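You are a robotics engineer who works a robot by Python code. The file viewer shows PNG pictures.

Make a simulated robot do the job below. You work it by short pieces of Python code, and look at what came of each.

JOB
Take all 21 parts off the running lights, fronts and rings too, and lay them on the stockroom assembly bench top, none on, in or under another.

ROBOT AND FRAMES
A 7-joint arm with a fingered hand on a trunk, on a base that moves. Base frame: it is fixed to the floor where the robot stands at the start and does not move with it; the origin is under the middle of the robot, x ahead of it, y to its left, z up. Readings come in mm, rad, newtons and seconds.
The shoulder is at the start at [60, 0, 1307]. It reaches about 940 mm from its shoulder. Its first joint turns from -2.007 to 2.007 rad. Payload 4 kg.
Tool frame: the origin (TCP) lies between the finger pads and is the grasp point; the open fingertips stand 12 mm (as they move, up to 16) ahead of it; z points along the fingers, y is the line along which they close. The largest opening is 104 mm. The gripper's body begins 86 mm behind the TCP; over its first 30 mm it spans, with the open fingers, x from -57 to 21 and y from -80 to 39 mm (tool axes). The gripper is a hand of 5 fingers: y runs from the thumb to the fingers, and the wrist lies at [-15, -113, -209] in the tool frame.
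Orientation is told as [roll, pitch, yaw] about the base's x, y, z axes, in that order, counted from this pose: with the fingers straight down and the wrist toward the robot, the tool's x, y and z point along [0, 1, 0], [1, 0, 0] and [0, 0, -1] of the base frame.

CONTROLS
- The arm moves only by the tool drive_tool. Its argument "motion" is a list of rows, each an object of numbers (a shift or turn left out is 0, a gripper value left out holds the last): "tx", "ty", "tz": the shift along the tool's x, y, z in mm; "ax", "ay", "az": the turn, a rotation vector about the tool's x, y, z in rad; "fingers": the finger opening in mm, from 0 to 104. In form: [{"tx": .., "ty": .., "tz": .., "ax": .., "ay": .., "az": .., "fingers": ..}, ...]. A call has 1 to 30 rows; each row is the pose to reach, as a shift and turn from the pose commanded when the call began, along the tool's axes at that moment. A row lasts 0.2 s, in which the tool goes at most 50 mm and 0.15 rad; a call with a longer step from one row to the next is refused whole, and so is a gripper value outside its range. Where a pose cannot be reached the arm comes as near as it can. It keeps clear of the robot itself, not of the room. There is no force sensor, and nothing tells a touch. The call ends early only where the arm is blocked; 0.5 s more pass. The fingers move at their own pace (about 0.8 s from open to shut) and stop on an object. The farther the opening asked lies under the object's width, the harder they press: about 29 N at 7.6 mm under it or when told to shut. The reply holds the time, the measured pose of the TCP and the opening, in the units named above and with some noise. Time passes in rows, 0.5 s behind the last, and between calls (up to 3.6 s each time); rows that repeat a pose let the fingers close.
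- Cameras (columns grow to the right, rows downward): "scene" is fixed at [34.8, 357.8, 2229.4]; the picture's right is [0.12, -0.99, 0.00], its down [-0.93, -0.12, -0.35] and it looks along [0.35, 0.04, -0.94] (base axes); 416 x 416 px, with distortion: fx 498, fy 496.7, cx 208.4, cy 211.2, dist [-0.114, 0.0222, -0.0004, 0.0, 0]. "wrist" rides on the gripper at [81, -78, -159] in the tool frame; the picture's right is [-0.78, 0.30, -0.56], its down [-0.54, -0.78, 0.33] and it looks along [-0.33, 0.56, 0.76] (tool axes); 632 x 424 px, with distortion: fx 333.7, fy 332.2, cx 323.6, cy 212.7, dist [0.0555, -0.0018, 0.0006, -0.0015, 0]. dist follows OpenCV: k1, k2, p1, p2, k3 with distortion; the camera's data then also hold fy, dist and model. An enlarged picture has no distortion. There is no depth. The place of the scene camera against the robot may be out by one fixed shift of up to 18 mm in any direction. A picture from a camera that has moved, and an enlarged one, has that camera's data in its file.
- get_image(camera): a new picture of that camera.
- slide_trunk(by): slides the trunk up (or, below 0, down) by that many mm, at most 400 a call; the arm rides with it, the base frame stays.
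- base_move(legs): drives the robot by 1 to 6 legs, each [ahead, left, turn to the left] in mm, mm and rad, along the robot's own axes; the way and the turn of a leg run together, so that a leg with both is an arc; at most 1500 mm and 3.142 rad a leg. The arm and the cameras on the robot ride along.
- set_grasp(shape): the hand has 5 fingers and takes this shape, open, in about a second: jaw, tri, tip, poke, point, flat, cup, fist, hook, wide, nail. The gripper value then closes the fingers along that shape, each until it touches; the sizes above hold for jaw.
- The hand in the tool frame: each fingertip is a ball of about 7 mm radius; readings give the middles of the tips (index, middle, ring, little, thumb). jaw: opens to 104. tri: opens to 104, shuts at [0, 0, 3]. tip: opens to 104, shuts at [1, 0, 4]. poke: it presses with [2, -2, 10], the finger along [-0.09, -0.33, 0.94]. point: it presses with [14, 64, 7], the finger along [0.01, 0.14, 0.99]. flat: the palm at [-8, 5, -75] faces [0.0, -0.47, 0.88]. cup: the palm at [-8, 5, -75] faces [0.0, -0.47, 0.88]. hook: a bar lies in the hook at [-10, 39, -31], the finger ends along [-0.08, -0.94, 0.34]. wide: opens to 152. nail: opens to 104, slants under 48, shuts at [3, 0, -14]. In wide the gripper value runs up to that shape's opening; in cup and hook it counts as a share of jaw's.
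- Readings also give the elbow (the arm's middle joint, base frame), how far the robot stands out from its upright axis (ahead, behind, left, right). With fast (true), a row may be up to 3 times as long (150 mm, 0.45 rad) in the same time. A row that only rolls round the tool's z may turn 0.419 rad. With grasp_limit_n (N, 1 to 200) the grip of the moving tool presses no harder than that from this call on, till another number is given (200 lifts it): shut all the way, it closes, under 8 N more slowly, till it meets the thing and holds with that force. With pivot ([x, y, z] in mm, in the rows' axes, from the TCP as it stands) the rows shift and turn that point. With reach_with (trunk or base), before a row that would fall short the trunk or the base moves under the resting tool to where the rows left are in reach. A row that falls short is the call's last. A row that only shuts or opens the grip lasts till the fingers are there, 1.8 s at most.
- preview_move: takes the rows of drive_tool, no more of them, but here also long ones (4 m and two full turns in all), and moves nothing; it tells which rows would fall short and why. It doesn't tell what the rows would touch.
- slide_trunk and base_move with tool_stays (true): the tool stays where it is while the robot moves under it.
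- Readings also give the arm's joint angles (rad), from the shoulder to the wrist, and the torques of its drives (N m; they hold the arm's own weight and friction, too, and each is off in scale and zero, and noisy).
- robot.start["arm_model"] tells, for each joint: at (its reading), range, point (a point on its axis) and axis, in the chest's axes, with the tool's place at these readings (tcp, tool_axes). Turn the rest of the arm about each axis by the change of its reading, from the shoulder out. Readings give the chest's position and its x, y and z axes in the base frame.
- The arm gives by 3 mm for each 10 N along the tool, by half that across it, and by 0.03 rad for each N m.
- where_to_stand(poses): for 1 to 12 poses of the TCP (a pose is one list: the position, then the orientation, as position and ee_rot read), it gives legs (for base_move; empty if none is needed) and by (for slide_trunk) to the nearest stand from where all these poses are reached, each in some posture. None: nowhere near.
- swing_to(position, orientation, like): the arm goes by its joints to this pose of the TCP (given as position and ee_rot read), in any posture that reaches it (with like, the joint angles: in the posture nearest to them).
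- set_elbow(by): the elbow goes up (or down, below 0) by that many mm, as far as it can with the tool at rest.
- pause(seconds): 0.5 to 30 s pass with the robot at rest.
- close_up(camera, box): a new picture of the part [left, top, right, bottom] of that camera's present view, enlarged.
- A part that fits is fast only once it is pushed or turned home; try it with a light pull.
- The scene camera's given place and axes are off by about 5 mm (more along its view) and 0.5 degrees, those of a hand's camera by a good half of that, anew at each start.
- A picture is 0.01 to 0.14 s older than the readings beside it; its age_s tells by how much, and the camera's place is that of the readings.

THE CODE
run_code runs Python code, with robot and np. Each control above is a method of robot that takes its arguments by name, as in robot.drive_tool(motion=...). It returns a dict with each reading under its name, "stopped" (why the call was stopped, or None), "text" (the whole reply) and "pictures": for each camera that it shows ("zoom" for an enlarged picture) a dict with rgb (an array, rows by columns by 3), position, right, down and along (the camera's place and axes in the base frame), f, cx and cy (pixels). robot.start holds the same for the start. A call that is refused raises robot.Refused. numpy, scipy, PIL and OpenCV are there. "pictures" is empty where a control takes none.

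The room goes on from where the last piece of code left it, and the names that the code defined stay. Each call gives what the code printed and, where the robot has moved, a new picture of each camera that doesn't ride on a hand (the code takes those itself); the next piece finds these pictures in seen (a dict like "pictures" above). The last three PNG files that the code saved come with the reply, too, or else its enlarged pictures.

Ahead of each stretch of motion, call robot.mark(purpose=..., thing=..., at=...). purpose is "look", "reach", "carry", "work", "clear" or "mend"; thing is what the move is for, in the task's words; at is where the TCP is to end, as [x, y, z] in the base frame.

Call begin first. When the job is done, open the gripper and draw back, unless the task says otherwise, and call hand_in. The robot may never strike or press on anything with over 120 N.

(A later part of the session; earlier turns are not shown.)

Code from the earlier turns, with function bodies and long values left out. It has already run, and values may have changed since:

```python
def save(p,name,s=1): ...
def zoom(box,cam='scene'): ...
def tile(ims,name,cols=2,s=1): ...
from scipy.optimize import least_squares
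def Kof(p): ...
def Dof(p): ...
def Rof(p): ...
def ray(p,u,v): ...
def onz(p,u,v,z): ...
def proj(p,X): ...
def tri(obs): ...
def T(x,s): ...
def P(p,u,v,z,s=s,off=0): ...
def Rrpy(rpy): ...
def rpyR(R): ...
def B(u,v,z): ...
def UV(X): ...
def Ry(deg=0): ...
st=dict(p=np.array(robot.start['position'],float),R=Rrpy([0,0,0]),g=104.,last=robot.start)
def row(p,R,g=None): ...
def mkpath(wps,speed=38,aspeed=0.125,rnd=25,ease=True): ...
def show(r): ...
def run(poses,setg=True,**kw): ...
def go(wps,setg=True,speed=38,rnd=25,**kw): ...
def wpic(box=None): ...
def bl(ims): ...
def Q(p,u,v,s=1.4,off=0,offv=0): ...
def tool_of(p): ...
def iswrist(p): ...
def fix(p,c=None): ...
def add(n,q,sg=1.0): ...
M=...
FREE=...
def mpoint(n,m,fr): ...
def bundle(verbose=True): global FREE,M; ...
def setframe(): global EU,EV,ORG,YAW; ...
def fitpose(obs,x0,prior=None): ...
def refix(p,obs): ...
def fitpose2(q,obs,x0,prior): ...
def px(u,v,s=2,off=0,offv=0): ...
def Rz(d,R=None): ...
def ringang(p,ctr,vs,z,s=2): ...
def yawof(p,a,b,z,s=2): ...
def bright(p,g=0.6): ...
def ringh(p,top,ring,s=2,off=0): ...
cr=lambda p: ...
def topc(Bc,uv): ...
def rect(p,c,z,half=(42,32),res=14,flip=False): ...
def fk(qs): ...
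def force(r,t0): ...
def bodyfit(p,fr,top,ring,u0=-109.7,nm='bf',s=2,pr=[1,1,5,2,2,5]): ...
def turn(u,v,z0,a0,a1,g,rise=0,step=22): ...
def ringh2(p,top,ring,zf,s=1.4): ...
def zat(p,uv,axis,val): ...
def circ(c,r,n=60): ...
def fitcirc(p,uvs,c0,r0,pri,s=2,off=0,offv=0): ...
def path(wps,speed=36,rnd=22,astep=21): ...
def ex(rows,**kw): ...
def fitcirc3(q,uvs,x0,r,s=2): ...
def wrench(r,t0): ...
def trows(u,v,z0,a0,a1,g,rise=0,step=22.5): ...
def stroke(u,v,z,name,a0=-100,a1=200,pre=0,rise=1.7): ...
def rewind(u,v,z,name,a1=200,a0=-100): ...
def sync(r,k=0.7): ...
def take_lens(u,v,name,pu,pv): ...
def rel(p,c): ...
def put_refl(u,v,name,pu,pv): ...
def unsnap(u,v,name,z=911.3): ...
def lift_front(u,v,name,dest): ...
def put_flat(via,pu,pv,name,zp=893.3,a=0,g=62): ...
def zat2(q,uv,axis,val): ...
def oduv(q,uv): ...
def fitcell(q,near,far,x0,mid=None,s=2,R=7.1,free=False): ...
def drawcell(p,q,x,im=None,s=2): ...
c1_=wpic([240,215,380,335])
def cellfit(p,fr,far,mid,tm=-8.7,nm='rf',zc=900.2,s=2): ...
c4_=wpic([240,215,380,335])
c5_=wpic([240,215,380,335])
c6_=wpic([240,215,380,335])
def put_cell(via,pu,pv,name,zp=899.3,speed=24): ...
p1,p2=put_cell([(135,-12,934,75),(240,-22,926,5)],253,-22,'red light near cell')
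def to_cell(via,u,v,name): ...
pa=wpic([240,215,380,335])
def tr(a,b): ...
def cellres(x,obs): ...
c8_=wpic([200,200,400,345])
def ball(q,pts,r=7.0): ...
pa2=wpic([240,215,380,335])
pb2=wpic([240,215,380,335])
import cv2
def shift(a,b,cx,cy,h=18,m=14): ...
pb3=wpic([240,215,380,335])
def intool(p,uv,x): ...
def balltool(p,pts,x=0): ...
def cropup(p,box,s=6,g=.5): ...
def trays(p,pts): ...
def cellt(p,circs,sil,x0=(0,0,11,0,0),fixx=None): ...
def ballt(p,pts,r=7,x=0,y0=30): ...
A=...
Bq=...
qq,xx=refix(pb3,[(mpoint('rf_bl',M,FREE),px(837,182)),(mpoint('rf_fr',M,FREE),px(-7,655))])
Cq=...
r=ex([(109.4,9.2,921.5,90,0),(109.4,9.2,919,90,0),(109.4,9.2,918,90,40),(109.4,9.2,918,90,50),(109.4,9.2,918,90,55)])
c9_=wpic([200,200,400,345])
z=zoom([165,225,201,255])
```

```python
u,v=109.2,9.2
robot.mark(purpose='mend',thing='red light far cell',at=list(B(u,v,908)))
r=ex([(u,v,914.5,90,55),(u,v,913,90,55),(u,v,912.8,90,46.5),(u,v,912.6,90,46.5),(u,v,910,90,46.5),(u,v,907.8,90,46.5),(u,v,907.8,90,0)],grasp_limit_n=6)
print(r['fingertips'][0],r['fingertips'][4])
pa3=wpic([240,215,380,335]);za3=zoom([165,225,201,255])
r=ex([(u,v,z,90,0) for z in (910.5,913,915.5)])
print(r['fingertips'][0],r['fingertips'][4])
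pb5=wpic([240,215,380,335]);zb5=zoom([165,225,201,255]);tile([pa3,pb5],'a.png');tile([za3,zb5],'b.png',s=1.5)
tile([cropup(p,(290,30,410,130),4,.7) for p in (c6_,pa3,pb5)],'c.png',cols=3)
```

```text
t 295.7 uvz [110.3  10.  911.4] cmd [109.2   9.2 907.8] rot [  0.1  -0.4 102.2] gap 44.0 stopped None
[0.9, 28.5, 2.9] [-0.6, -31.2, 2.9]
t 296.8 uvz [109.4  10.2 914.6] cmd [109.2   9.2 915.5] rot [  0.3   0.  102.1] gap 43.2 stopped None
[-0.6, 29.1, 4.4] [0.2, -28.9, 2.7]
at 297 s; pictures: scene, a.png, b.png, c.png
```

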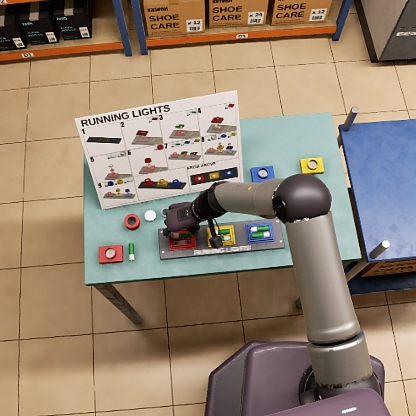

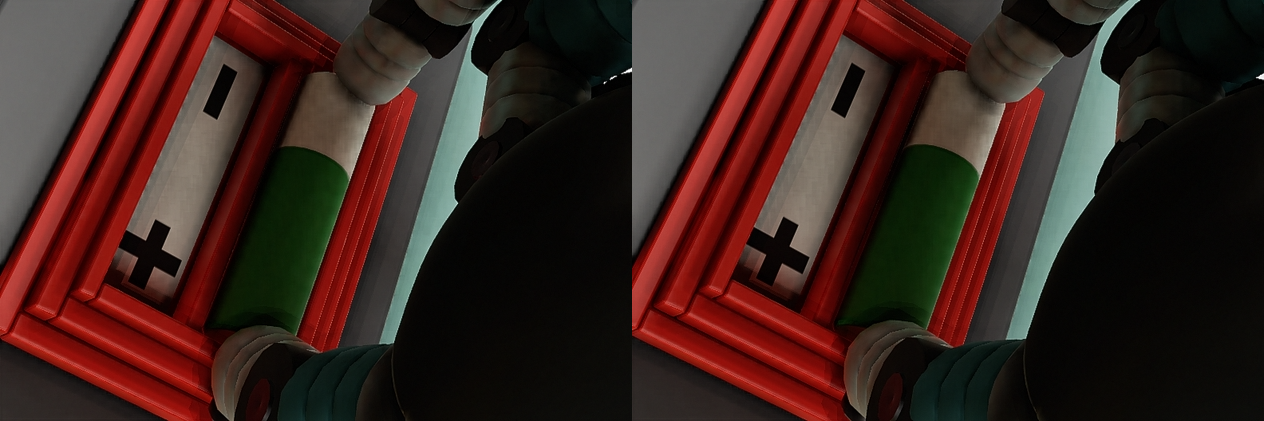

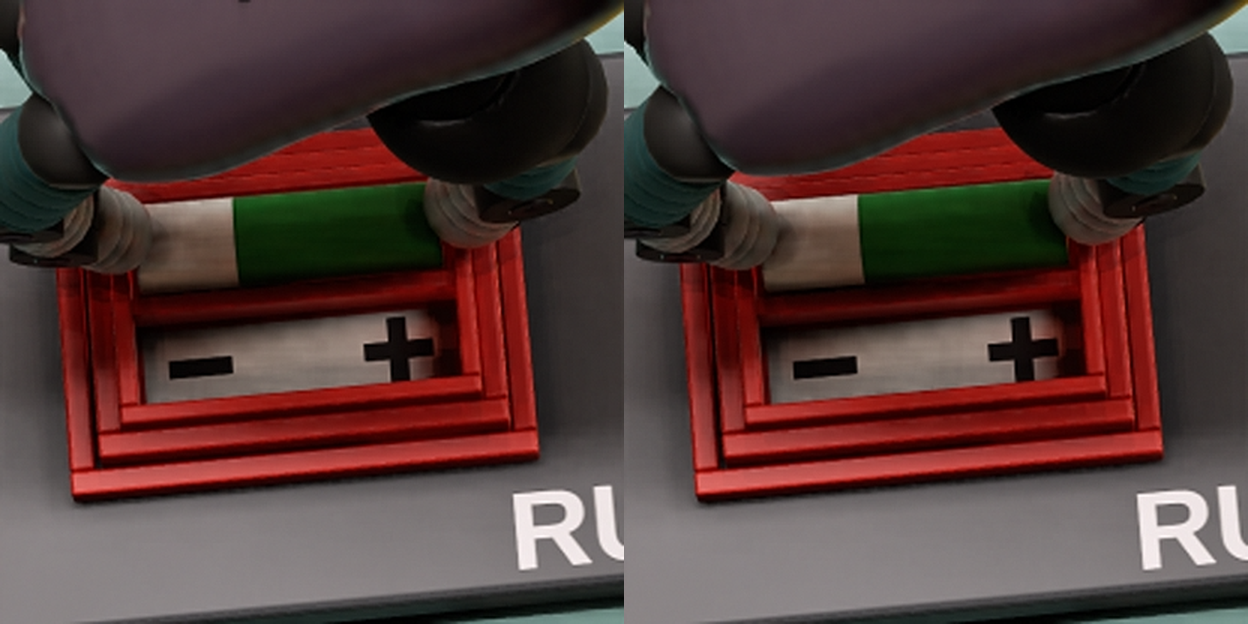

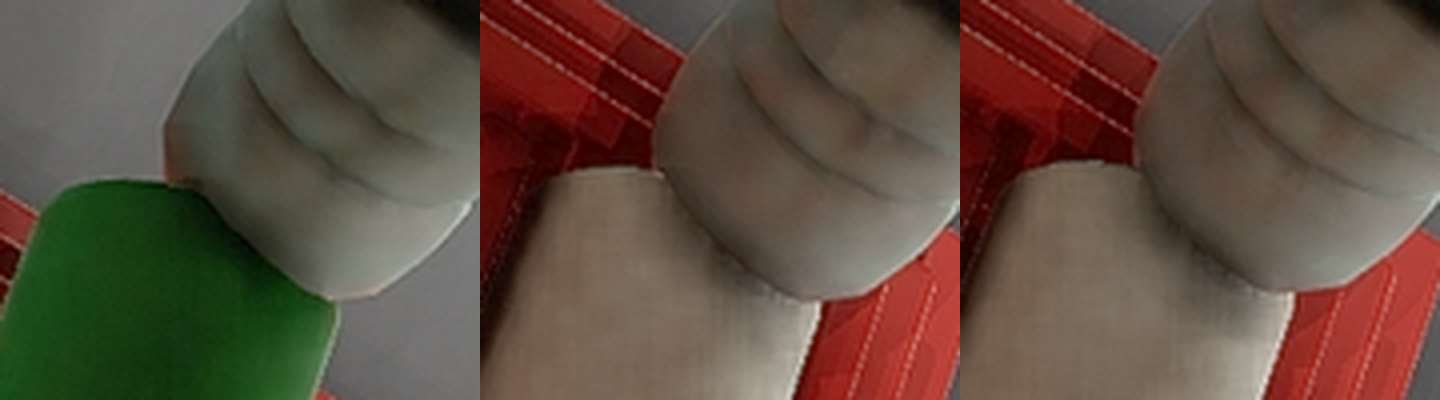

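```python
def subshift(a,b,cx,cy,hx=14,hy=14):
    A=cv2.GaussianBlur(a['rgb'].astype(np.float32),(0,0),1);Bq=cv2.GaussianBlur(b['rgb'].astype(np.float32),(0,0),1)
    T0=cv2.getRectSubPix(A,(2*hx,2*hy),(cx,cy))
    f=lambda d:(cv2.getRectSubPix(Bq,(2*hx,2*hy),(cx+d[0],cy+d[1]))-T0).ravel()
    best=min(((np.sum(f((i,j))**2),i,j) for i in np.arange(-8,8.1,.5) for j in np.arange(-8,8.1,.5)))
    best=min(((np.sum(f((best[1]+i,best[2]+j))**2),best[1]+i,best[2]+j) for i in np.arange(-.5,.51,.1) for j in np.arange(-.5,.51,.1)))
    return round(best[1],1),round(best[2],1)
for n,c in dict(bound_top=(157,135),bound_bot=(160,188),white_bot=(95,190),green_bot=(288,175),green_top=(265,124),plus=(266,234),minus=(134,245),frame=(52,325),fingerhub=(30,168),thumbhub=(345,138),finger=(75,172),thumb=(305,158)).items(): print(n,subshift(za3,zb5,*c,9,9))
zc_=zoom([165,225,201,255])
for n,c in dict(bound_top=(157,135),bound_bot=(160,188),plus=(266,234),minus=(134,245),fingerhub=(30,168),thumbhub=(345,138)).items(): print('later',n,subshift(zb5,zc_,*c,9,9))
```

```text
bound_top (np.float64(0.8), np.float64(-1.9))
bound_bot (np.float64(1.1), np.float64(-0.1))
white_bot (np.float64(0.2), np.float64(-0.7))
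green_bot (np.float64(0.8), np.float64(-0.9))
green_top (np.float64(4.6), np.float64(-1.9))
plus (np.float64(0.2), np.float64(0.1))
minus (np.float64(0.9), np.float64(-0.0))
frame (np.float64(-0.0), np.float64(-0.0))
fingerhub (np.float64(1.8), np.float64(-3.0))
thumbhub (np.float64(-0.2), np.float64(-2.9))
finger (np.float64(1.0), np.float64(-2.3))
thumb (np.float64(-0.1), np.float64(-1.9))
later bound_top (np.float64(-0.0), np.float64(-0.0))
later bound_bot (np.float64(-0.0), np.float64(-0.0))
later plus (np.float64(-0.0), np.float64(-0.0))
later minus (np.float64(-0.0), np.float64(-0.0))
later fingerhub (np.float64(-0.0), np.float64(-0.0))
later thumbhub (np.float64(-0.0), np.float64(-0.0))
at 297 s; pictures: 473_zoom.png
```

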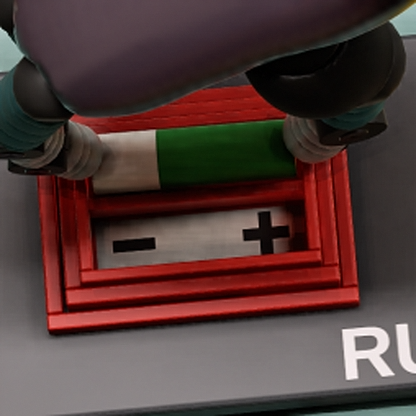

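```python
robot.mark(purpose='carry',thing='red light far cell',at=list(B(227,-22,899.3)))
r=ex([(u,v,z,90,0) for z in (916.5,918.3)],grasp_limit_n=3)
print(r['fingertips'][0],r['fingertips'][4])
pb6=wpic([240,215,380,335]);zb6=zoom([165,225,201,255]);tile([pb5,pb6],'a.png');tile([zb5,zb6],'b.png',s=1.5)
for n,c in dict(bound_top=(157,133),green_top=(255,124),plus=(266,234),minus=(134,245),frame=(52,325),fingerhub=(32,165),thumbhub=(345,135),finger=(76,170),thumb=(305,156)).items(): print(n,subshift(zb5,zb6,*c,9,9))
```

```text
t 297.7 uvz [109.4   9.4 917.5] cmd [109.2   9.2 918.3] rot [  0.3   0.  102.1] gap 45.1 stopped None
[-0.6, 29.1, 4.4] [0.1, -30.5, 3.6]
bound_top (np.float64(-1.4), np.float64(-5.2))
green_top (np.float64(5.1), np.float64(-6.0))
plus (np.float64(-0.0), np.float64(-0.0))
minus (np.float64(0.3), np.float64(-0.0))
frame (np.float64(-0.0), np.float64(-0.0))
fingerhub (np.float64(-2.4), np.float64(-5.0))
thumbhub (np.float64(1.8), np.float64(-6.2))
finger (np.float64(-2.3), np.float64(-4.8))
thumb (np.float64(-0.2), np.float64(-6.0))
at 298 s; pictures: scene, a.png, b.png
```

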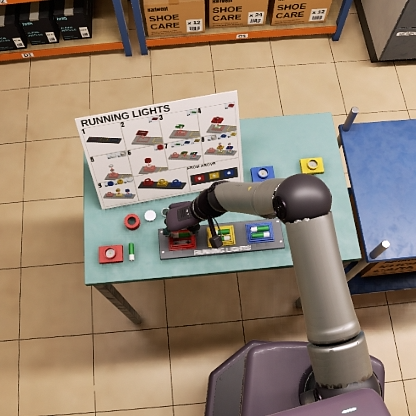

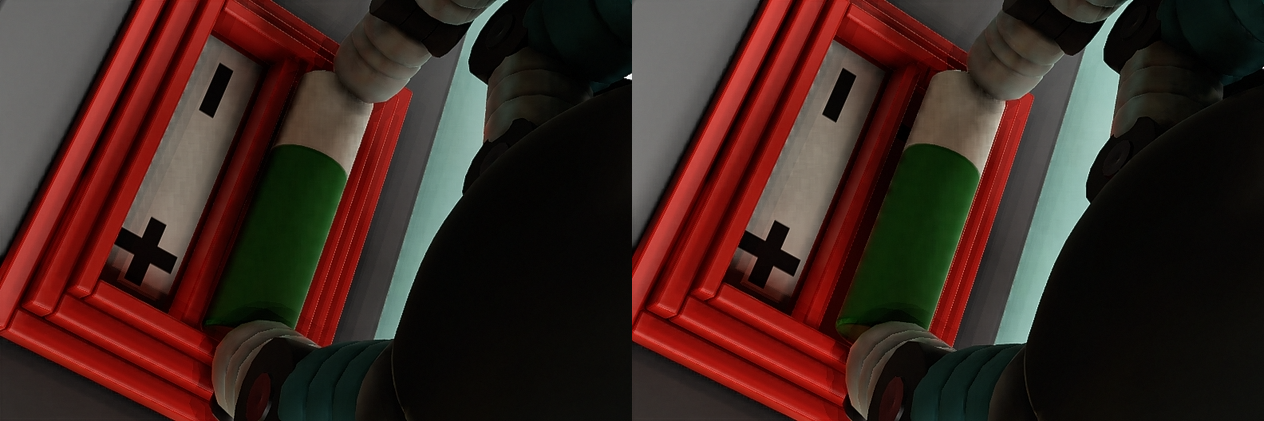

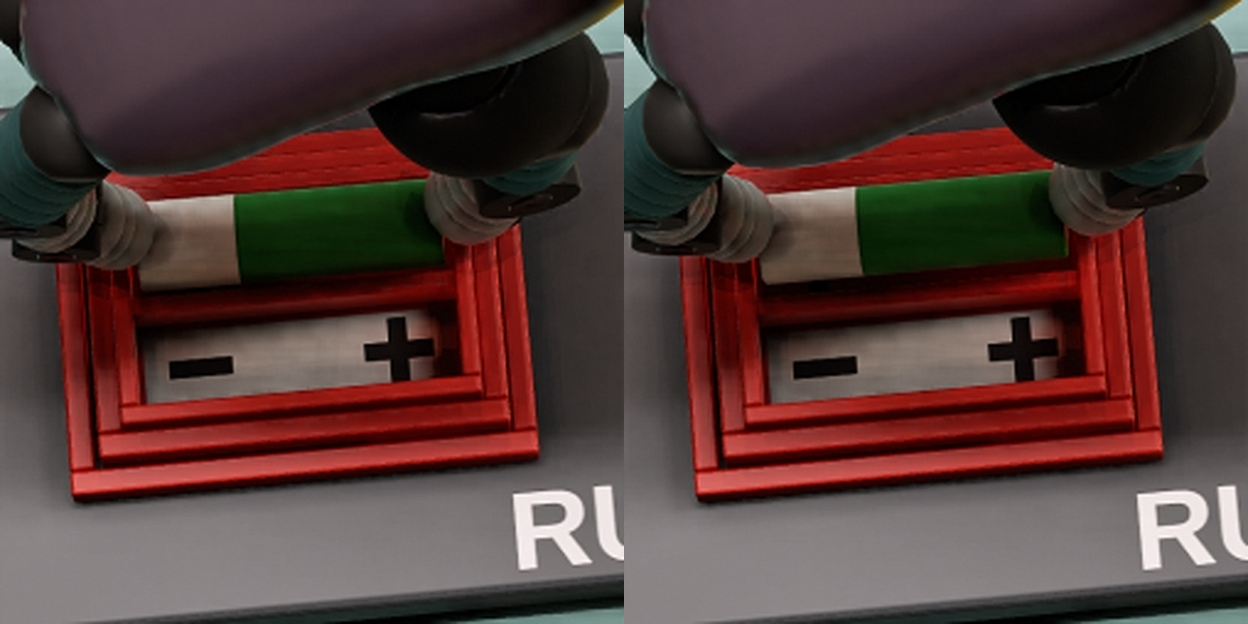

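```python
r=ex([(u,v,z,90,0) for z in (920.3,923,926.3,930)])
print(r['fingertips'][0],r['fingertips'][4])
pb7=wpic([240,215,380,335]);tile([pb6,pb7],'a.png')
for n,c in dict(b1=(285,147),b2=(340,165),finger=(375,60),thumb=(240,345),end=(222,322)).items(): print(n,subshift(pb6,pb7,*c,9,9))
```

```text
t 299.2 uvz [108.5   8.8 931.2] cmd [109.2   9.2 930. ] rot [  0.3   0.  102.1] gap 24.9 stopped None
[-0.8, 18.7, 3.3] [0.1, -20.0, 3.4]
b1 (np.float64(-8.5), np.float64(-8.5))
b2 (np.float64(8.5), np.float64(8.5))
finger (np.float64(-8.5), np.float64(8.5))
thumb (np.float64(7.1), np.float64(-8.5))
end (np.float64(1.8), np.float64(-8.5))
at 299 s; pictures: scene, a.png
```

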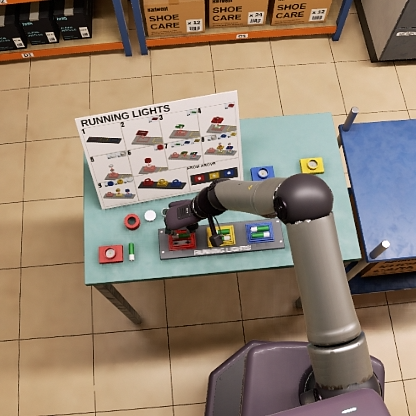

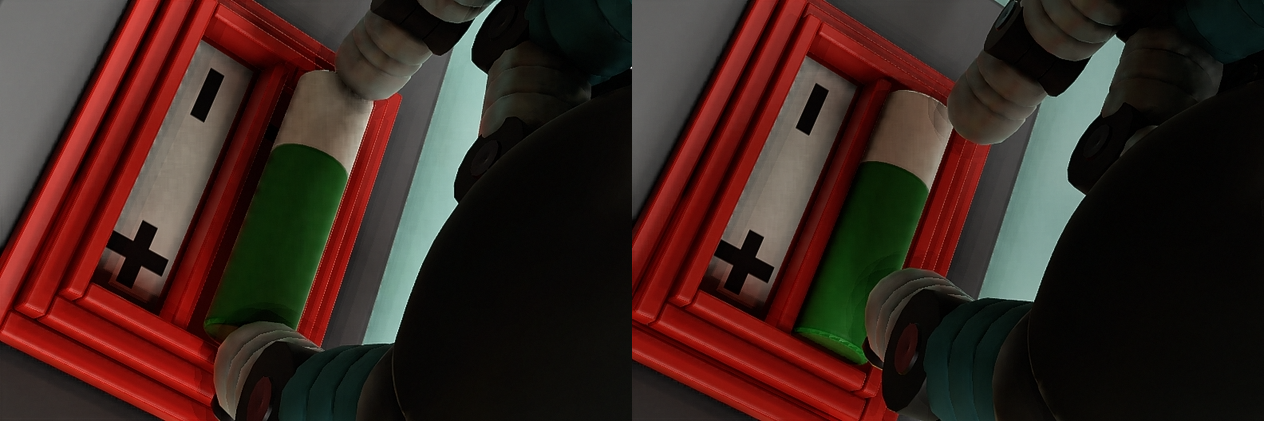

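```python
for nm,(a,b) in dict(C1=(pa3,pb5),C2=(pb5,pb6),B=(pa2,pb2)).items():
    print(nm,{n:tuple(map(float,subshift(a,b,*c,10,10))) for n,c in dict(bound=(305,150),boundR=(335,165),fing_crease=(385,62),fing_hub=(405,22),thumb=(250,345),thumbhub=(262,392)).items()})
for nm,(a,b) in dict(S1=(c4_,c5_),S2=(c5_,c6_)).items():
    print(nm,{n:tuple(map(float,subshift(a,b,*c,10,10))) for n,c in dict(bound=(270,243),boundR=(305,260),fing_crease=(385,62),fing_hub=(405,22),thumb=(250,350),thumbhub=(262,397)).items()})
ca=wpic([200,200,400,345]);z=zoom([165,225,201,255]);tile([ca,z],'a.png');save(bright(pb6,.7),'b.png',2)
print(st['last']['text'])
```

```text
C1 {'bound': (-0.9, -1.9), 'boundR': (-1.7, -1.8), 'fing_crease': (-1.1, -2.0), 'fing_hub': (-0.7, -1.0), 'thumb': (0.8, -5.7), 'thumbhub': (0.6, -5.9)}
C2 {'bound': (3.2, -0.0), 'boundR': (-0.2, -1.9), 'fing_crease': (0.2, -2.0), 'fing_hub': (1.0, -2.2), 'thumb': (3.1, 1.2), 'thumbhub': (0.9, 4.7)}
B {'bound': (-2.8, -0.0), 'boundR': (-4.3, -1.8), 'fing_crease': (-4.8, 1.8), 'fing_hub': (-2.7, 2.2), 'thumb': (3.7, -7.2), 'thumbhub': (2.4, -8.0)}
S1 {'bound': (-3.6, 0.6), 'boundR': (1.5, 1.8), 'fing_crease': (-0.2, 2.3), 'fing_hub': (8.5, 7.8), 'thumb': (1.7, -0.2), 'thumbhub': (1.8, -0.6)}
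S2 {'bound': (-6.4, -1.1), 'boundR': (1.9, 1.9), 'fing_crease': (0.7, 0.1), 'fing_hub': (-0.4, 0.3), 'thumb': (-0.4, 0.3), 'thumbhub': (0.2, -1.0)}
t: 299.2
position: [450.1, 483.4, 931.2]
ee_rot: [0.006, 0.0, 1.782]
finger_gap: 24.9
shape: tip
fingertips: [[-0.8, 18.7, 3.3], [-8.0, -3.7, -47.7], [-24.8, -7.9, -55.1], [-36.3, -8.5, -62.2], [0.1, -20.0, 3.4]]
joint angles: [-0.377, 1.182, 0.255, 1.456, -2.26, -0.513, 1.04]
joint torques: [-1.68, -16.69, 2.75, -6.37, 0.41, -0.47, -0.13]
elbow: [365.1, 230.3, 1437.8]
joints allow a turn about the tool's z of: [3.316, -4.887]
trunk travel left (down, up): [-886.0, 104.0]
robot x, y, heading: [5.9, 109.4, 0.001]
stands out: [539.0, 276.0, 417.0, 276.0]
chest position: [9.1, 113.8, 1304.3]
chest axes: [[1.0, 0.0024, -0.0018], [-0.0024, 1.0, -0.0017], [0.0018, 0.0017, 1.0]]
at 300 s; pictures: a.png, b.png
```

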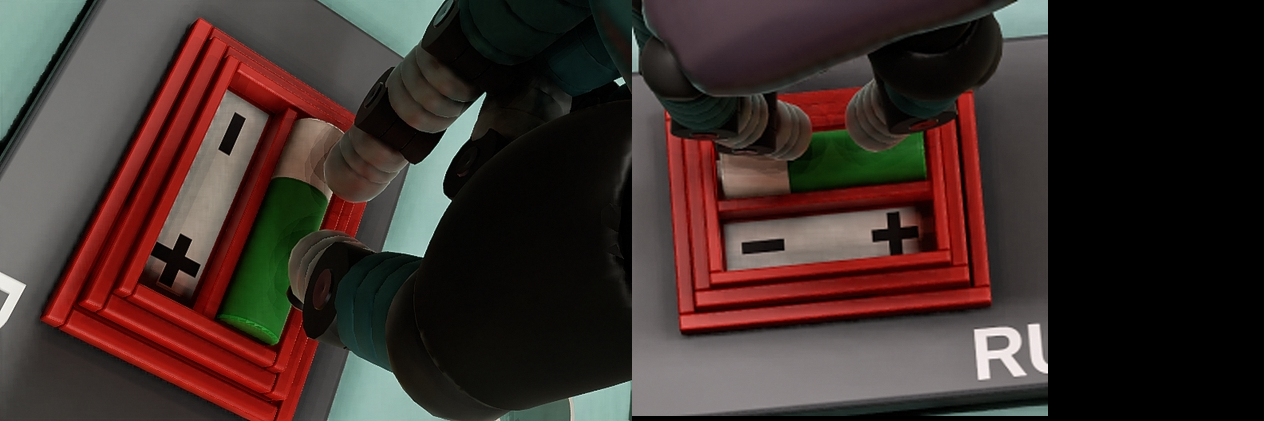

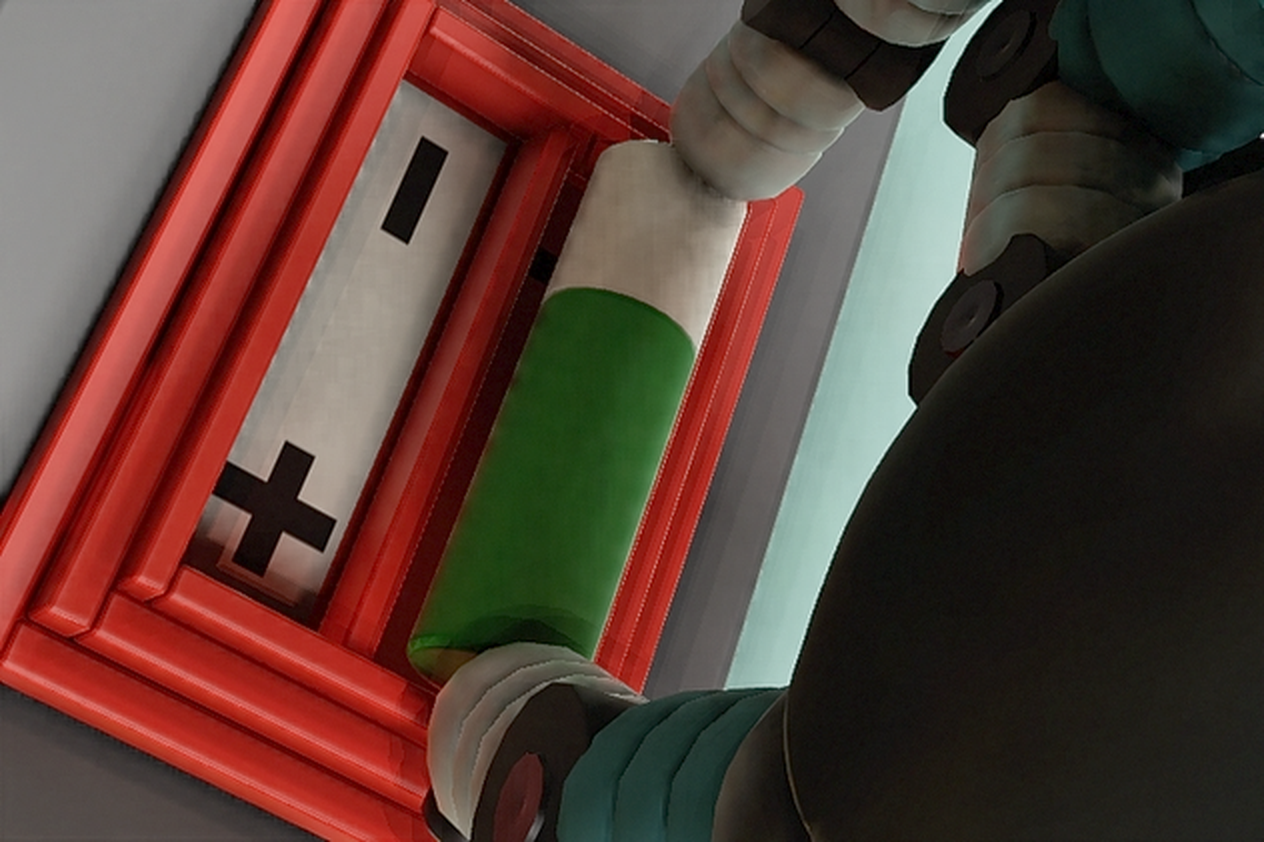

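```python
Dq=dict(p=pb6,circs=[(24.3,[(604,152),(630,141),(668,140)]),(8.7,[(550,294),(590,287),(650,303),(693,345)]),(-24.3,[(412,643),(408,658),(422,675)])],sil=[(585,195),(555,270),(480,470),(425,610),(738,235),(700,340),(650,490),(598,645)])
print('pb6',cellt(**Dq),cellt(**Dq,fixx=0)[0],cellt(**Dq,fixx=1)[0])
print('c6',cellt(**A)[0],cellt(**A,fixx=0)[0])
print(ballt(pb6,[(671,130),(676,108),(685,162),(715,189),(745,200),(775,195)]),ballt(pb6,[(427,725),(438,690),(470,660),(505,645),(545,644)],7.6,0,-30))
P1=dict(p=p1,circs=[(24.3,[(640,192),(665,186),(688,187)]),(-8.7,[(530,472),(570,471),(620,488),(663,520)]),(-24.3,[(468,625),(465,635),(480,655)])],sil=[(620,235),(575,350),(535,455),(490,570),(755,262),(715,380),(675,495),(635,620)])
print('p1',cellt(**P1),UV(tool_of(p1)[0]))
qq,xx=refix(pb6,[(mpoint('rf_bl',M,FREE),px(803,192)),(mpoint('rf_fr',M,FREE),px(-30,660))]);print(UV(tool_of(pb6)[0]+xx[:3]),xx)
```

```text
pb6 (array([ 0.4,  0.9, 12.2, -0. ,  0. ]), array([-0. , -0.2,  0.3, -0. , -0.2,  0. , -0.2,  0.2,  0. ,  0. ,  0.1,  0.1, -0.1, -0.1,  0.1, -0.1,  0.1,  0.1, -0. ,  0.1,  0. ])) [ 0.   1.4 13.1  0.   0. ] [ 1.   0.3 10.9 -0.   0. ]
c6 [ 1.  -1.4  9.6 -0.   0. ] [ 0.1 -0.5 11.7  0.   0. ]
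(array([28.9,  2.1]), array([ 0.2, -0.2, -0. , -0.1,  0.1, -0.1])) (array([-29.2,   3. ]), array([-0.1,  0.2, -0. , -0. ,  0. ]))
p1 (array([ 1.3, -1.1,  9.7, -0. ,  0. ]), array([ 0.1, -0.1,  0. ,  0.2, -0. , -0.2,  0.2,  0.3, -0. ,  0. ,  0.1,  0.1, -0. , -0.1,  0. ,  0.1,  0. ,  0.3, -0. ,  0.1,  0. ])) [254.  -20.7 899.8]
[108.8   8.5 918.3] [-1.2 -1.   0.7  2.4 -1.5 -4.3]
at 300 s; pictures: none, as the robot has not moved
```

```python
q1,x1=refix(c8_,[(mpoint('rf_'+k,M,FREE),px(*uv)) for k,uv in dict(fl=(438,13),fr=(112,645),bl=(829,263)).items()])
def atu(q,uv,U):
    o,d=oduv(q,px(*uv));return (o+d*(U-o[0])/d[0]).round(1)
print('div top near',atu(q1,(626,198),136.8),'far',atu(q1,(646,206),136.8),'floor/div',atu(q1,(582,212),136.8),'lip in',atu(q1,(524,122),136.8),atu(q1,(530,104),136.8),'floor',atu(q1,(500,163),136.8))
save(cropup(pb6,(230,20,400,140),6,.5),'a.png');save(cropup(c8_,(230,30,400,150),6,.5),'b.png')
```

```text
div top near [136.8  -1.1 900.3] far [136.8   1.1 901.2] floor/div [136.8  -2.5 892.4] lip in [136.8 -16.1 902.5] [136.8 -17.4 906.4] floor [136.8 -13.6 892. ]
at 300 s; pictures: a.png, b.png
```

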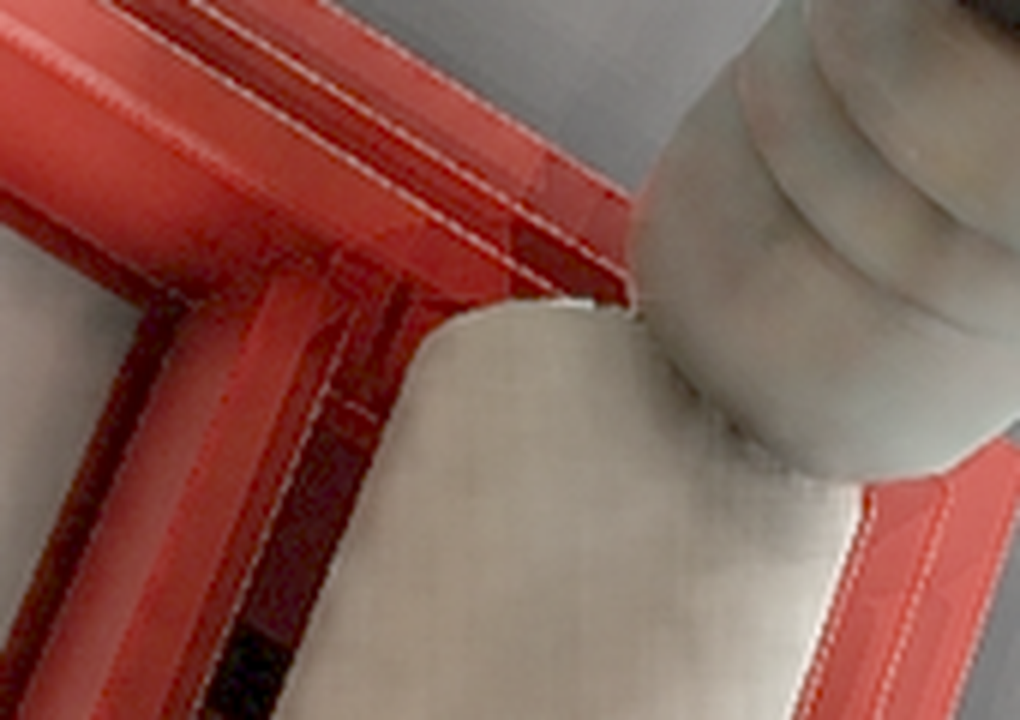

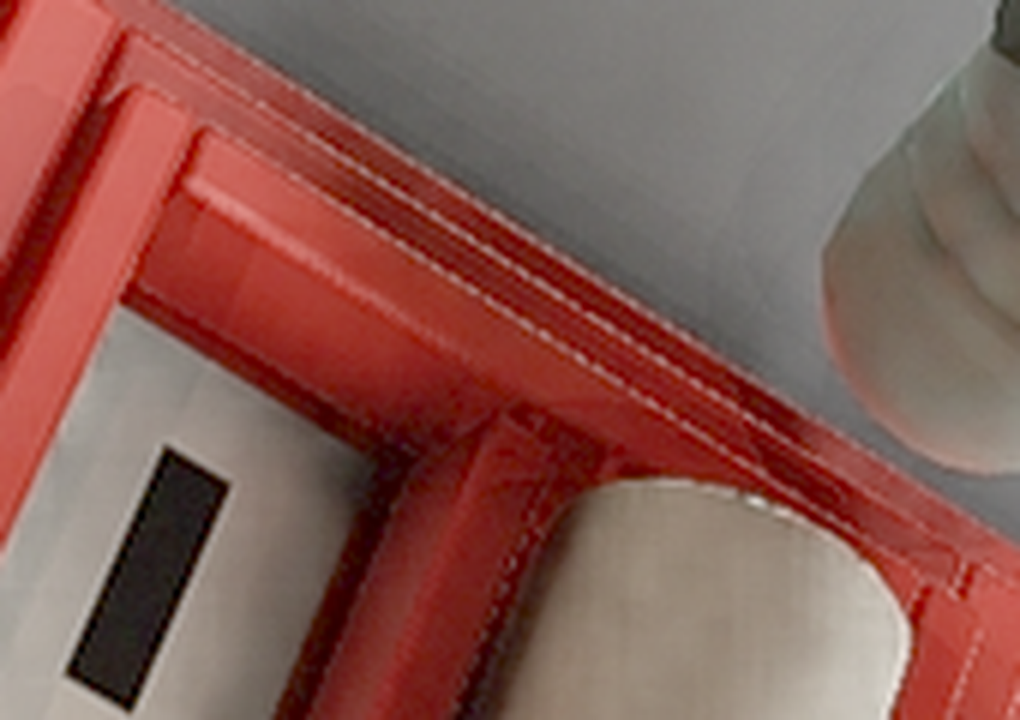

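```python
robot.mark(purpose='mend',thing='red light far cell',at=list(B(110.5,9.2,922)))
r=robot.set_grasp(shape='nail');st['g']=r['finger_gap'];print(r['fingertips'],r['finger_gap'])
rows=path([(110.5,9.2,927,20,30),(110.5,9.2,923,0,24)],speed=30,astep=20)
rows=[x[:4]+(24,) for x in rows]
r=ex(rows,fast=True);print(r['fingertips'])
cb=wpic([220,205,380,325]);z=zoom([165,225,201,255]);save(bright(cb,.7),'a.png',2);save(z,'b.png',2)
```

```text
[[0.0, 55.0, 3.4], [-8.9, -3.9, -46.1], [-24.8, -7.9, -55.1], [-36.3, -8.5, -62.2], [-0.4, -57.2, 2.5]] 95.0
t 302.8 uvz [109.9   9.9 923.1] cmd [110.5   9.2 923. ] rot [-0.2  0.1 12.1] gap 24.4 stopped None
[[2.2, 20.0, -14.5], [-8.9, -3.9, -46.1], [-24.8, -7.9, -55.1], [-36.3, -8.5, -62.2], [2.4, -21.1, -14.8]]
at 303 s; pictures: scene, a.png, b.png
```

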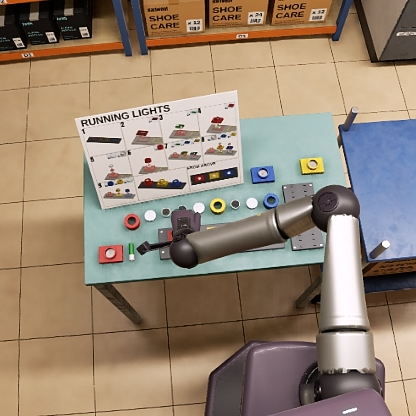

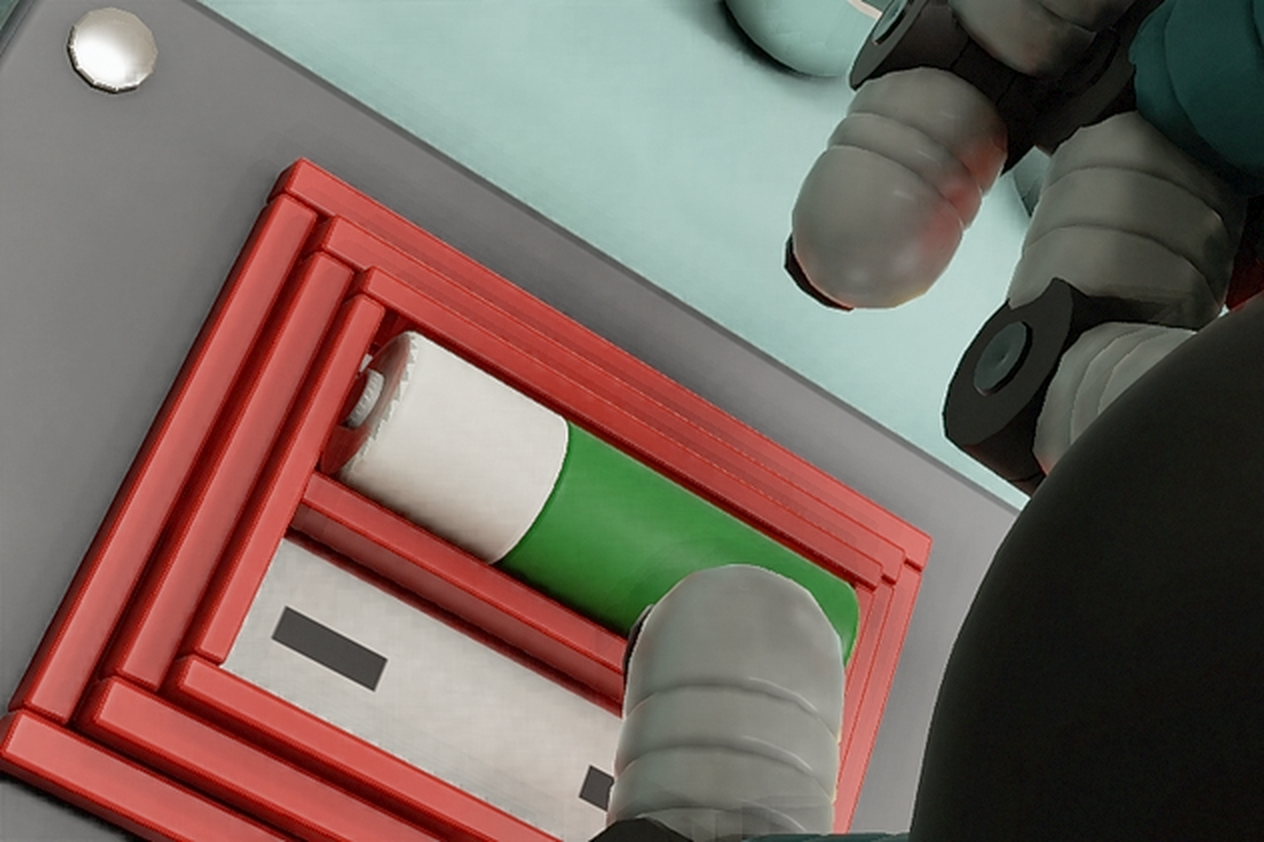

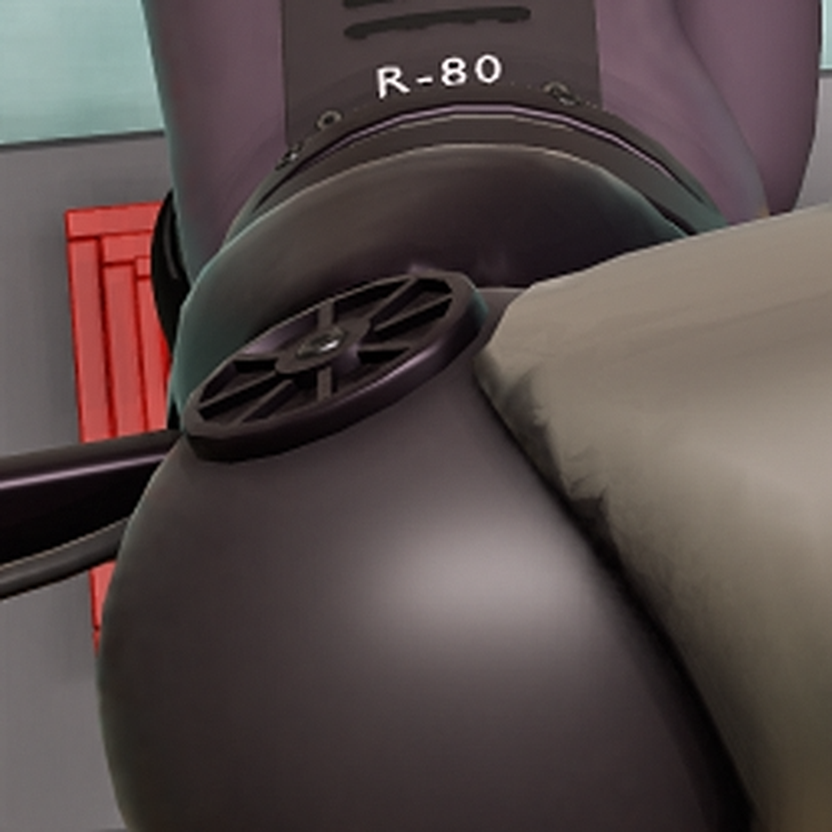

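```python
nf=wpic([330,218,400,268]);nt=wpic([290,270,360,320]);tile([bright(nf,.5),bright(nt,.5)],'a.png')
print('finger ball',ballt(cb,[(792,225),(805,270),(835,300),(870,308),(915,297),(945,265)],7,2.3,20),'thumb',ballt(cb,[(645,615),(680,580),(720,566),(760,567),(805,588),(835,630)],7.6,2.3,-20))
for x in (0,2,4,6,8):
    print(x,[intool(cb,px(*uv),x).round(1)[1:] for uv in [(790,238),(785,265),(810,292),(850,308)]],[intool(cb,px(*uv),x).round(1)[1:] for uv in [(650,605),(633,627),(625,665)]])
```

```text
finger ball (array([  4.8, -18. ]), array([ 4. ,  0.5, -2.6, -3.2, -0.5,  2.9])) thumb (array([-21.3, -16.3]), array([ 0.1,  0. , -0.1, -0.1,  0.1,  0. ]))
0 [array([24.7,  4.8]), array([21.5,  3.9]), array([16.7, -2.6]), array([ 12.7, -10.6])] [array([-11.1,   6.3]), array([-12.8,   7.9]), array([-16.3,   6.9])]
2 [array([22.1,  0.5]), array([18.9, -0.4]), array([14.2, -6.7]), array([ 10.4, -14.4])] [array([-12.8,   2. ]), array([-14.4,   3.6]), array([-17.9,   2.5])]
4 [array([19.4, -3.7]), array([16.4, -4.6]), array([ 11.8, -10.8]), array([  8. , -18.3])] [array([-14.5,  -2.3]), array([-16.1,  -0.8]), array([-19.4,  -1.8])]
6 [array([16.8, -8. ]), array([13.8, -8.8]), array([  9.4, -14.8]), array([  5.7, -22.2])] [array([-16.2,  -6.6]), array([-17.8,  -5.1]), array([-21. ,  -6.1])]
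8 [array([ 14.2, -12.3]), array([ 11.3, -13.1]), array([  6.9, -18.9]), array([  3.4, -26. ])] [array([-18. , -10.9]), array([-19.5,  -9.5]), array([-22.6, -10.4])]
at 303 s; pictures: a.png
```

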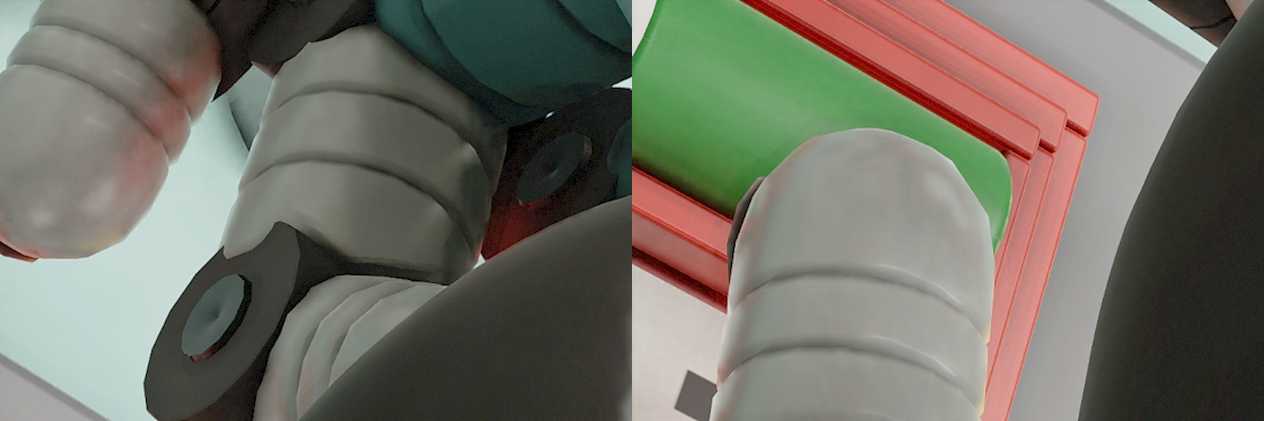

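```python
def ballt(p,pts,r=7,x=0,y0=30,z0=3):
    rays=trays(p,pts);s=least_squares(lambda c:[np.linalg.norm(np.cross(np.r_[x,c]-o,d))-r for o,d in rays],[y0,z0]);return s.x.round(1),s.fun.round(1)
print(ballt(cb,[(792,225),(805,270),(835,300),(870,308),(915,297),(945,265)],7,2.3,20,-14))
t,c=cellfit(cb,dict(bl=(300,158),br=(931,540)),[(412,332),(398,338),(345,465),(335,473)],[(568,422),(565,460),(540,515),(497,562)],tm=8.7)
q1,x1=refix(cb,[(mpoint('rf_'+k,M,FREE),px(*uv)) for k,uv in dict(bl=(300,158),br=(931,540)).items()]);print(x1)
for n,uv,zz in [('lip bl out',(371,268),901.5),('lip br out',(882,568),901.5),('lip in bl',(388,305),901.5),('lip fl out',(178,670),901.5),('div near',(303,497),900.5),('div far',(316,474),900.5),('div near2',(620,675),900.5)]:
    print(n,UV(onz(q1,*px(*uv),zz)).round(1))
```

```text
(array([ 18.7, -14.2]), array([-0.3, -0.1,  0.2,  0.1, -0. , -0.3]))
tcp [110.1   9.8 923.1] cell [108.9   9.3] [-0.3  0.1 -0.9 -0.2 -0.2 -0.2  0.3  0.6]
[ 0.5 -0.6  0.6 -0.1 -1.   0.1]
lip bl out [138.9  19.3 901.5]
lip br out [ 81.1  19.6 901.5]
lip in bl [136.1  17.1 901.5]
lip fl out [139.1 -18.6 901.5]
div near [135.5  -1.2 900.5]
div far [135.3   1.  900.5]
div near2 [102.7  -1.6 900.5]
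at 303 s; pictures: none, as the robot has not moved
```

```python
u,v=108.3,9.9
robot.mark(purpose='mend',thing='red light far cell',at=list(B(u,v,894)))
r=ex([(109.5,9.6,917,0,14),(u,v,908,0,14),(u,v,901,0,14),(u,v,898,0,14)]);print(r['fingertips'][0],r['fingertips'][4])
cc=wpic([250,210,400,320]);save(bright(cc,.7),'a.png',2)
```

```text
t 304.2 uvz [108.3  10.8 897.1] cmd [108.3   9.9 898. ] rot [-0.2  0.1 12.2] gap 13.7 stopped None
[3.4, 15.0, -13.5] [3.1, -15.7, -14.6]
at 304 s; pictures: scene, a.png
```

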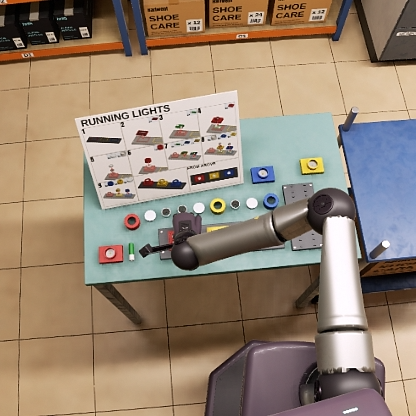

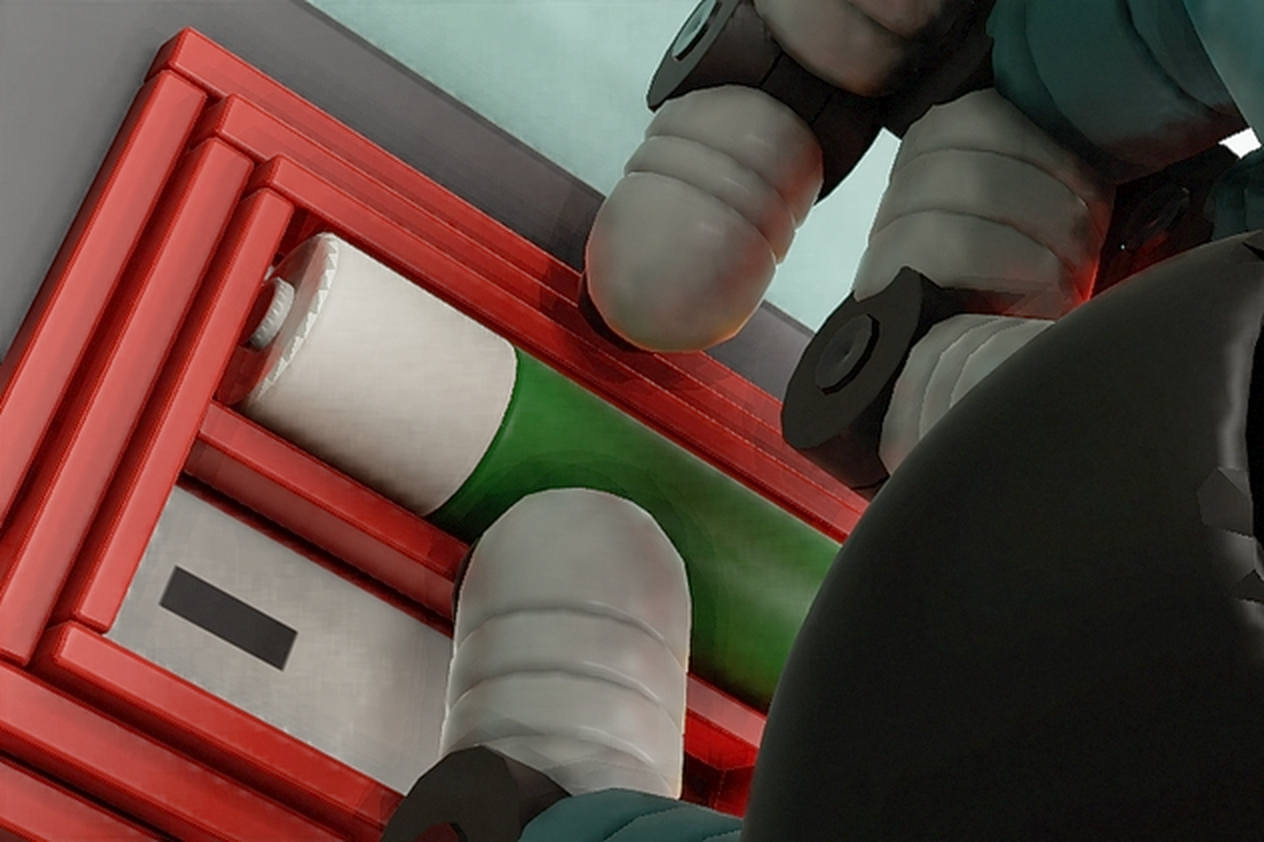

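```python
q1,x1=refix(cc,[(mpoint('rf_bl',M,FREE),px(186,27))]);tt=UV(tool_of(cc)[0]+x1[:3]);print(tt,x1)
for n,uv,zz in [('lip bl out',(277,155),901.5),('lip out',(700,408),901.5),('div near',(198,430),900.5),('div far',(213,402),900.5)]:
    print(n,UV(onz(q1,*px(*uv),zz)).round(1))
for x in (6,7.3,8.5): print(x,atu(q1,(580,305),tt[0]+x),atu(q1,(475,541),tt[0]+x),atu(q1,(458,575),tt[0]+x))
print(atu(q1,(610,340),tt[0]+3.3))
for pts,r_,v0 in (([(587,255),(597,305),(625,338),(670,352),(715,343),(755,310)],7,25),([(470,555),(505,510),(550,490),(600,490),(650,515),(683,560)],7.6,-5)):
    rays=[oduv(q1,px(*p)) for p in pts];s=least_squares(lambda c:[np.linalg.norm(np.cross(np.r_[tt[0]+3.3,c]-o,d))-r_ for o,d in rays],[v0,911]);print(s.x.round(1),s.fun.round(1))
```

```text
[107.7  11.2 896.9] [ 0.6  0.   0.3 -0.4 -0.4 -0.1]
lip bl out [138.9  19.4 901.5]
lip out [ 99.9  20.3 901.5]
div near [135.6  -1.2 900.5]
div far [135.5   1.1 900.5]
6 [113.7  20.7 904.2] [113.7   1.7 901.1] [113.7  -0.8 900.4]
7.3 [115.   19.2 906.9] [115.    0.5 903.9] [115.   -2.  903.2]
8.5 [116.2  17.7 909.5] [116.2  -0.7 906.5] [116.2  -3.1 905.8]
[111.   18.9 905.4]
[ 24.5 911.5] [-0.3 -0.   0.2  0.1 -0.1 -0.2]
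[ -3.9 913.5] [ 0.1  0.1 -0.  -0.1 -0.   0.1]
at 304 s; pictures: none, as the robot has not moved
```

```python
u,v=107.8,8.9
r=ex([(u,v,895.7,0,14),(u,v,893.5,0,14),(u,v,893.5,0,0)],grasp_limit_n=5);print(r['fingertips'][0],r['fingertips'][4])
cd=wpic([250,210,400,320])
robot.mark(purpose='carry',thing='red light far cell',at=list(B(227,-22,882)))
r=ex([(u,v,z,0,0) for z in (896,900,905,911)]);print(r['fingertips'][0],r['fingertips'][4])
ce=wpic([250,210,400,320]);tile([bright(cd,.7),bright(ce,.7)],'a.png')
```

```text
t 306.0 uvz [108.   10.5 894.2] cmd [107.8   8.9 893.5] rot [-0.2  0.1 12.2] gap 13.5 stopped None
[3.4, 15.0, -13.5] [2.3, -13.5, -14.8]
t 307.4 uvz [108.6   8.4 910.5] cmd [107.8   8.9 911. ] rot [-0.2  0.1 12.2] gap 8.8 stopped None
[4.0, 10.0, -14.9] [2.9, -11.4, -15.9]
at 307 s; pictures: scene, a.png
```

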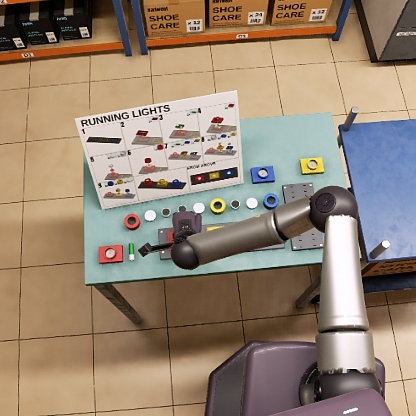

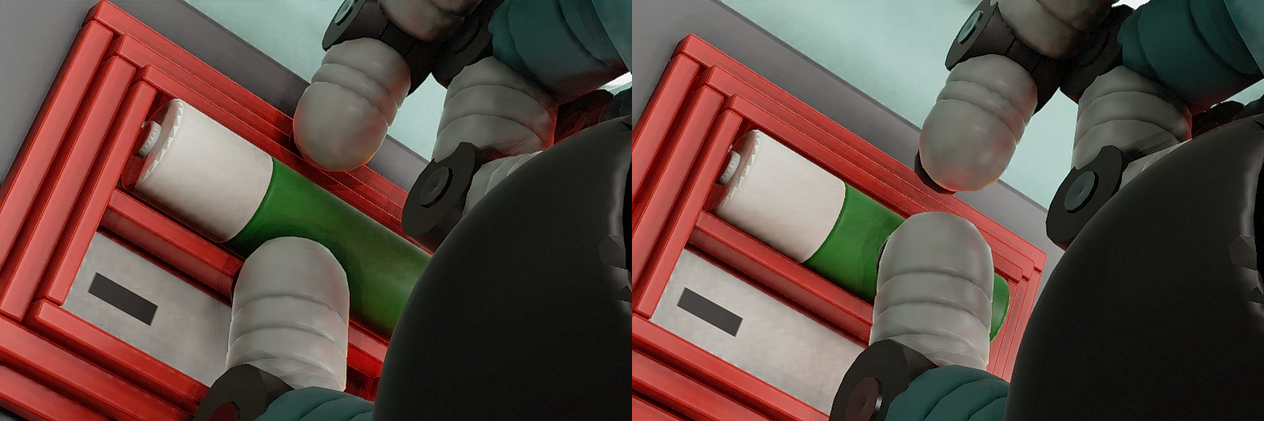

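```python
cf=wpic([250,210,400,320])
tile([cropup(cc,(240,100,400,220),4,.45),cropup(cd,(240,100,400,220),4,.45),cropup(cc,(190,220,350,340),4,.45),cropup(cd,(190,220,350,340),4,.45)],'a.png');save(bright(cf,.7),'b.png',2)
```

```text
at 308 s; pictures: a.png, b.png
```

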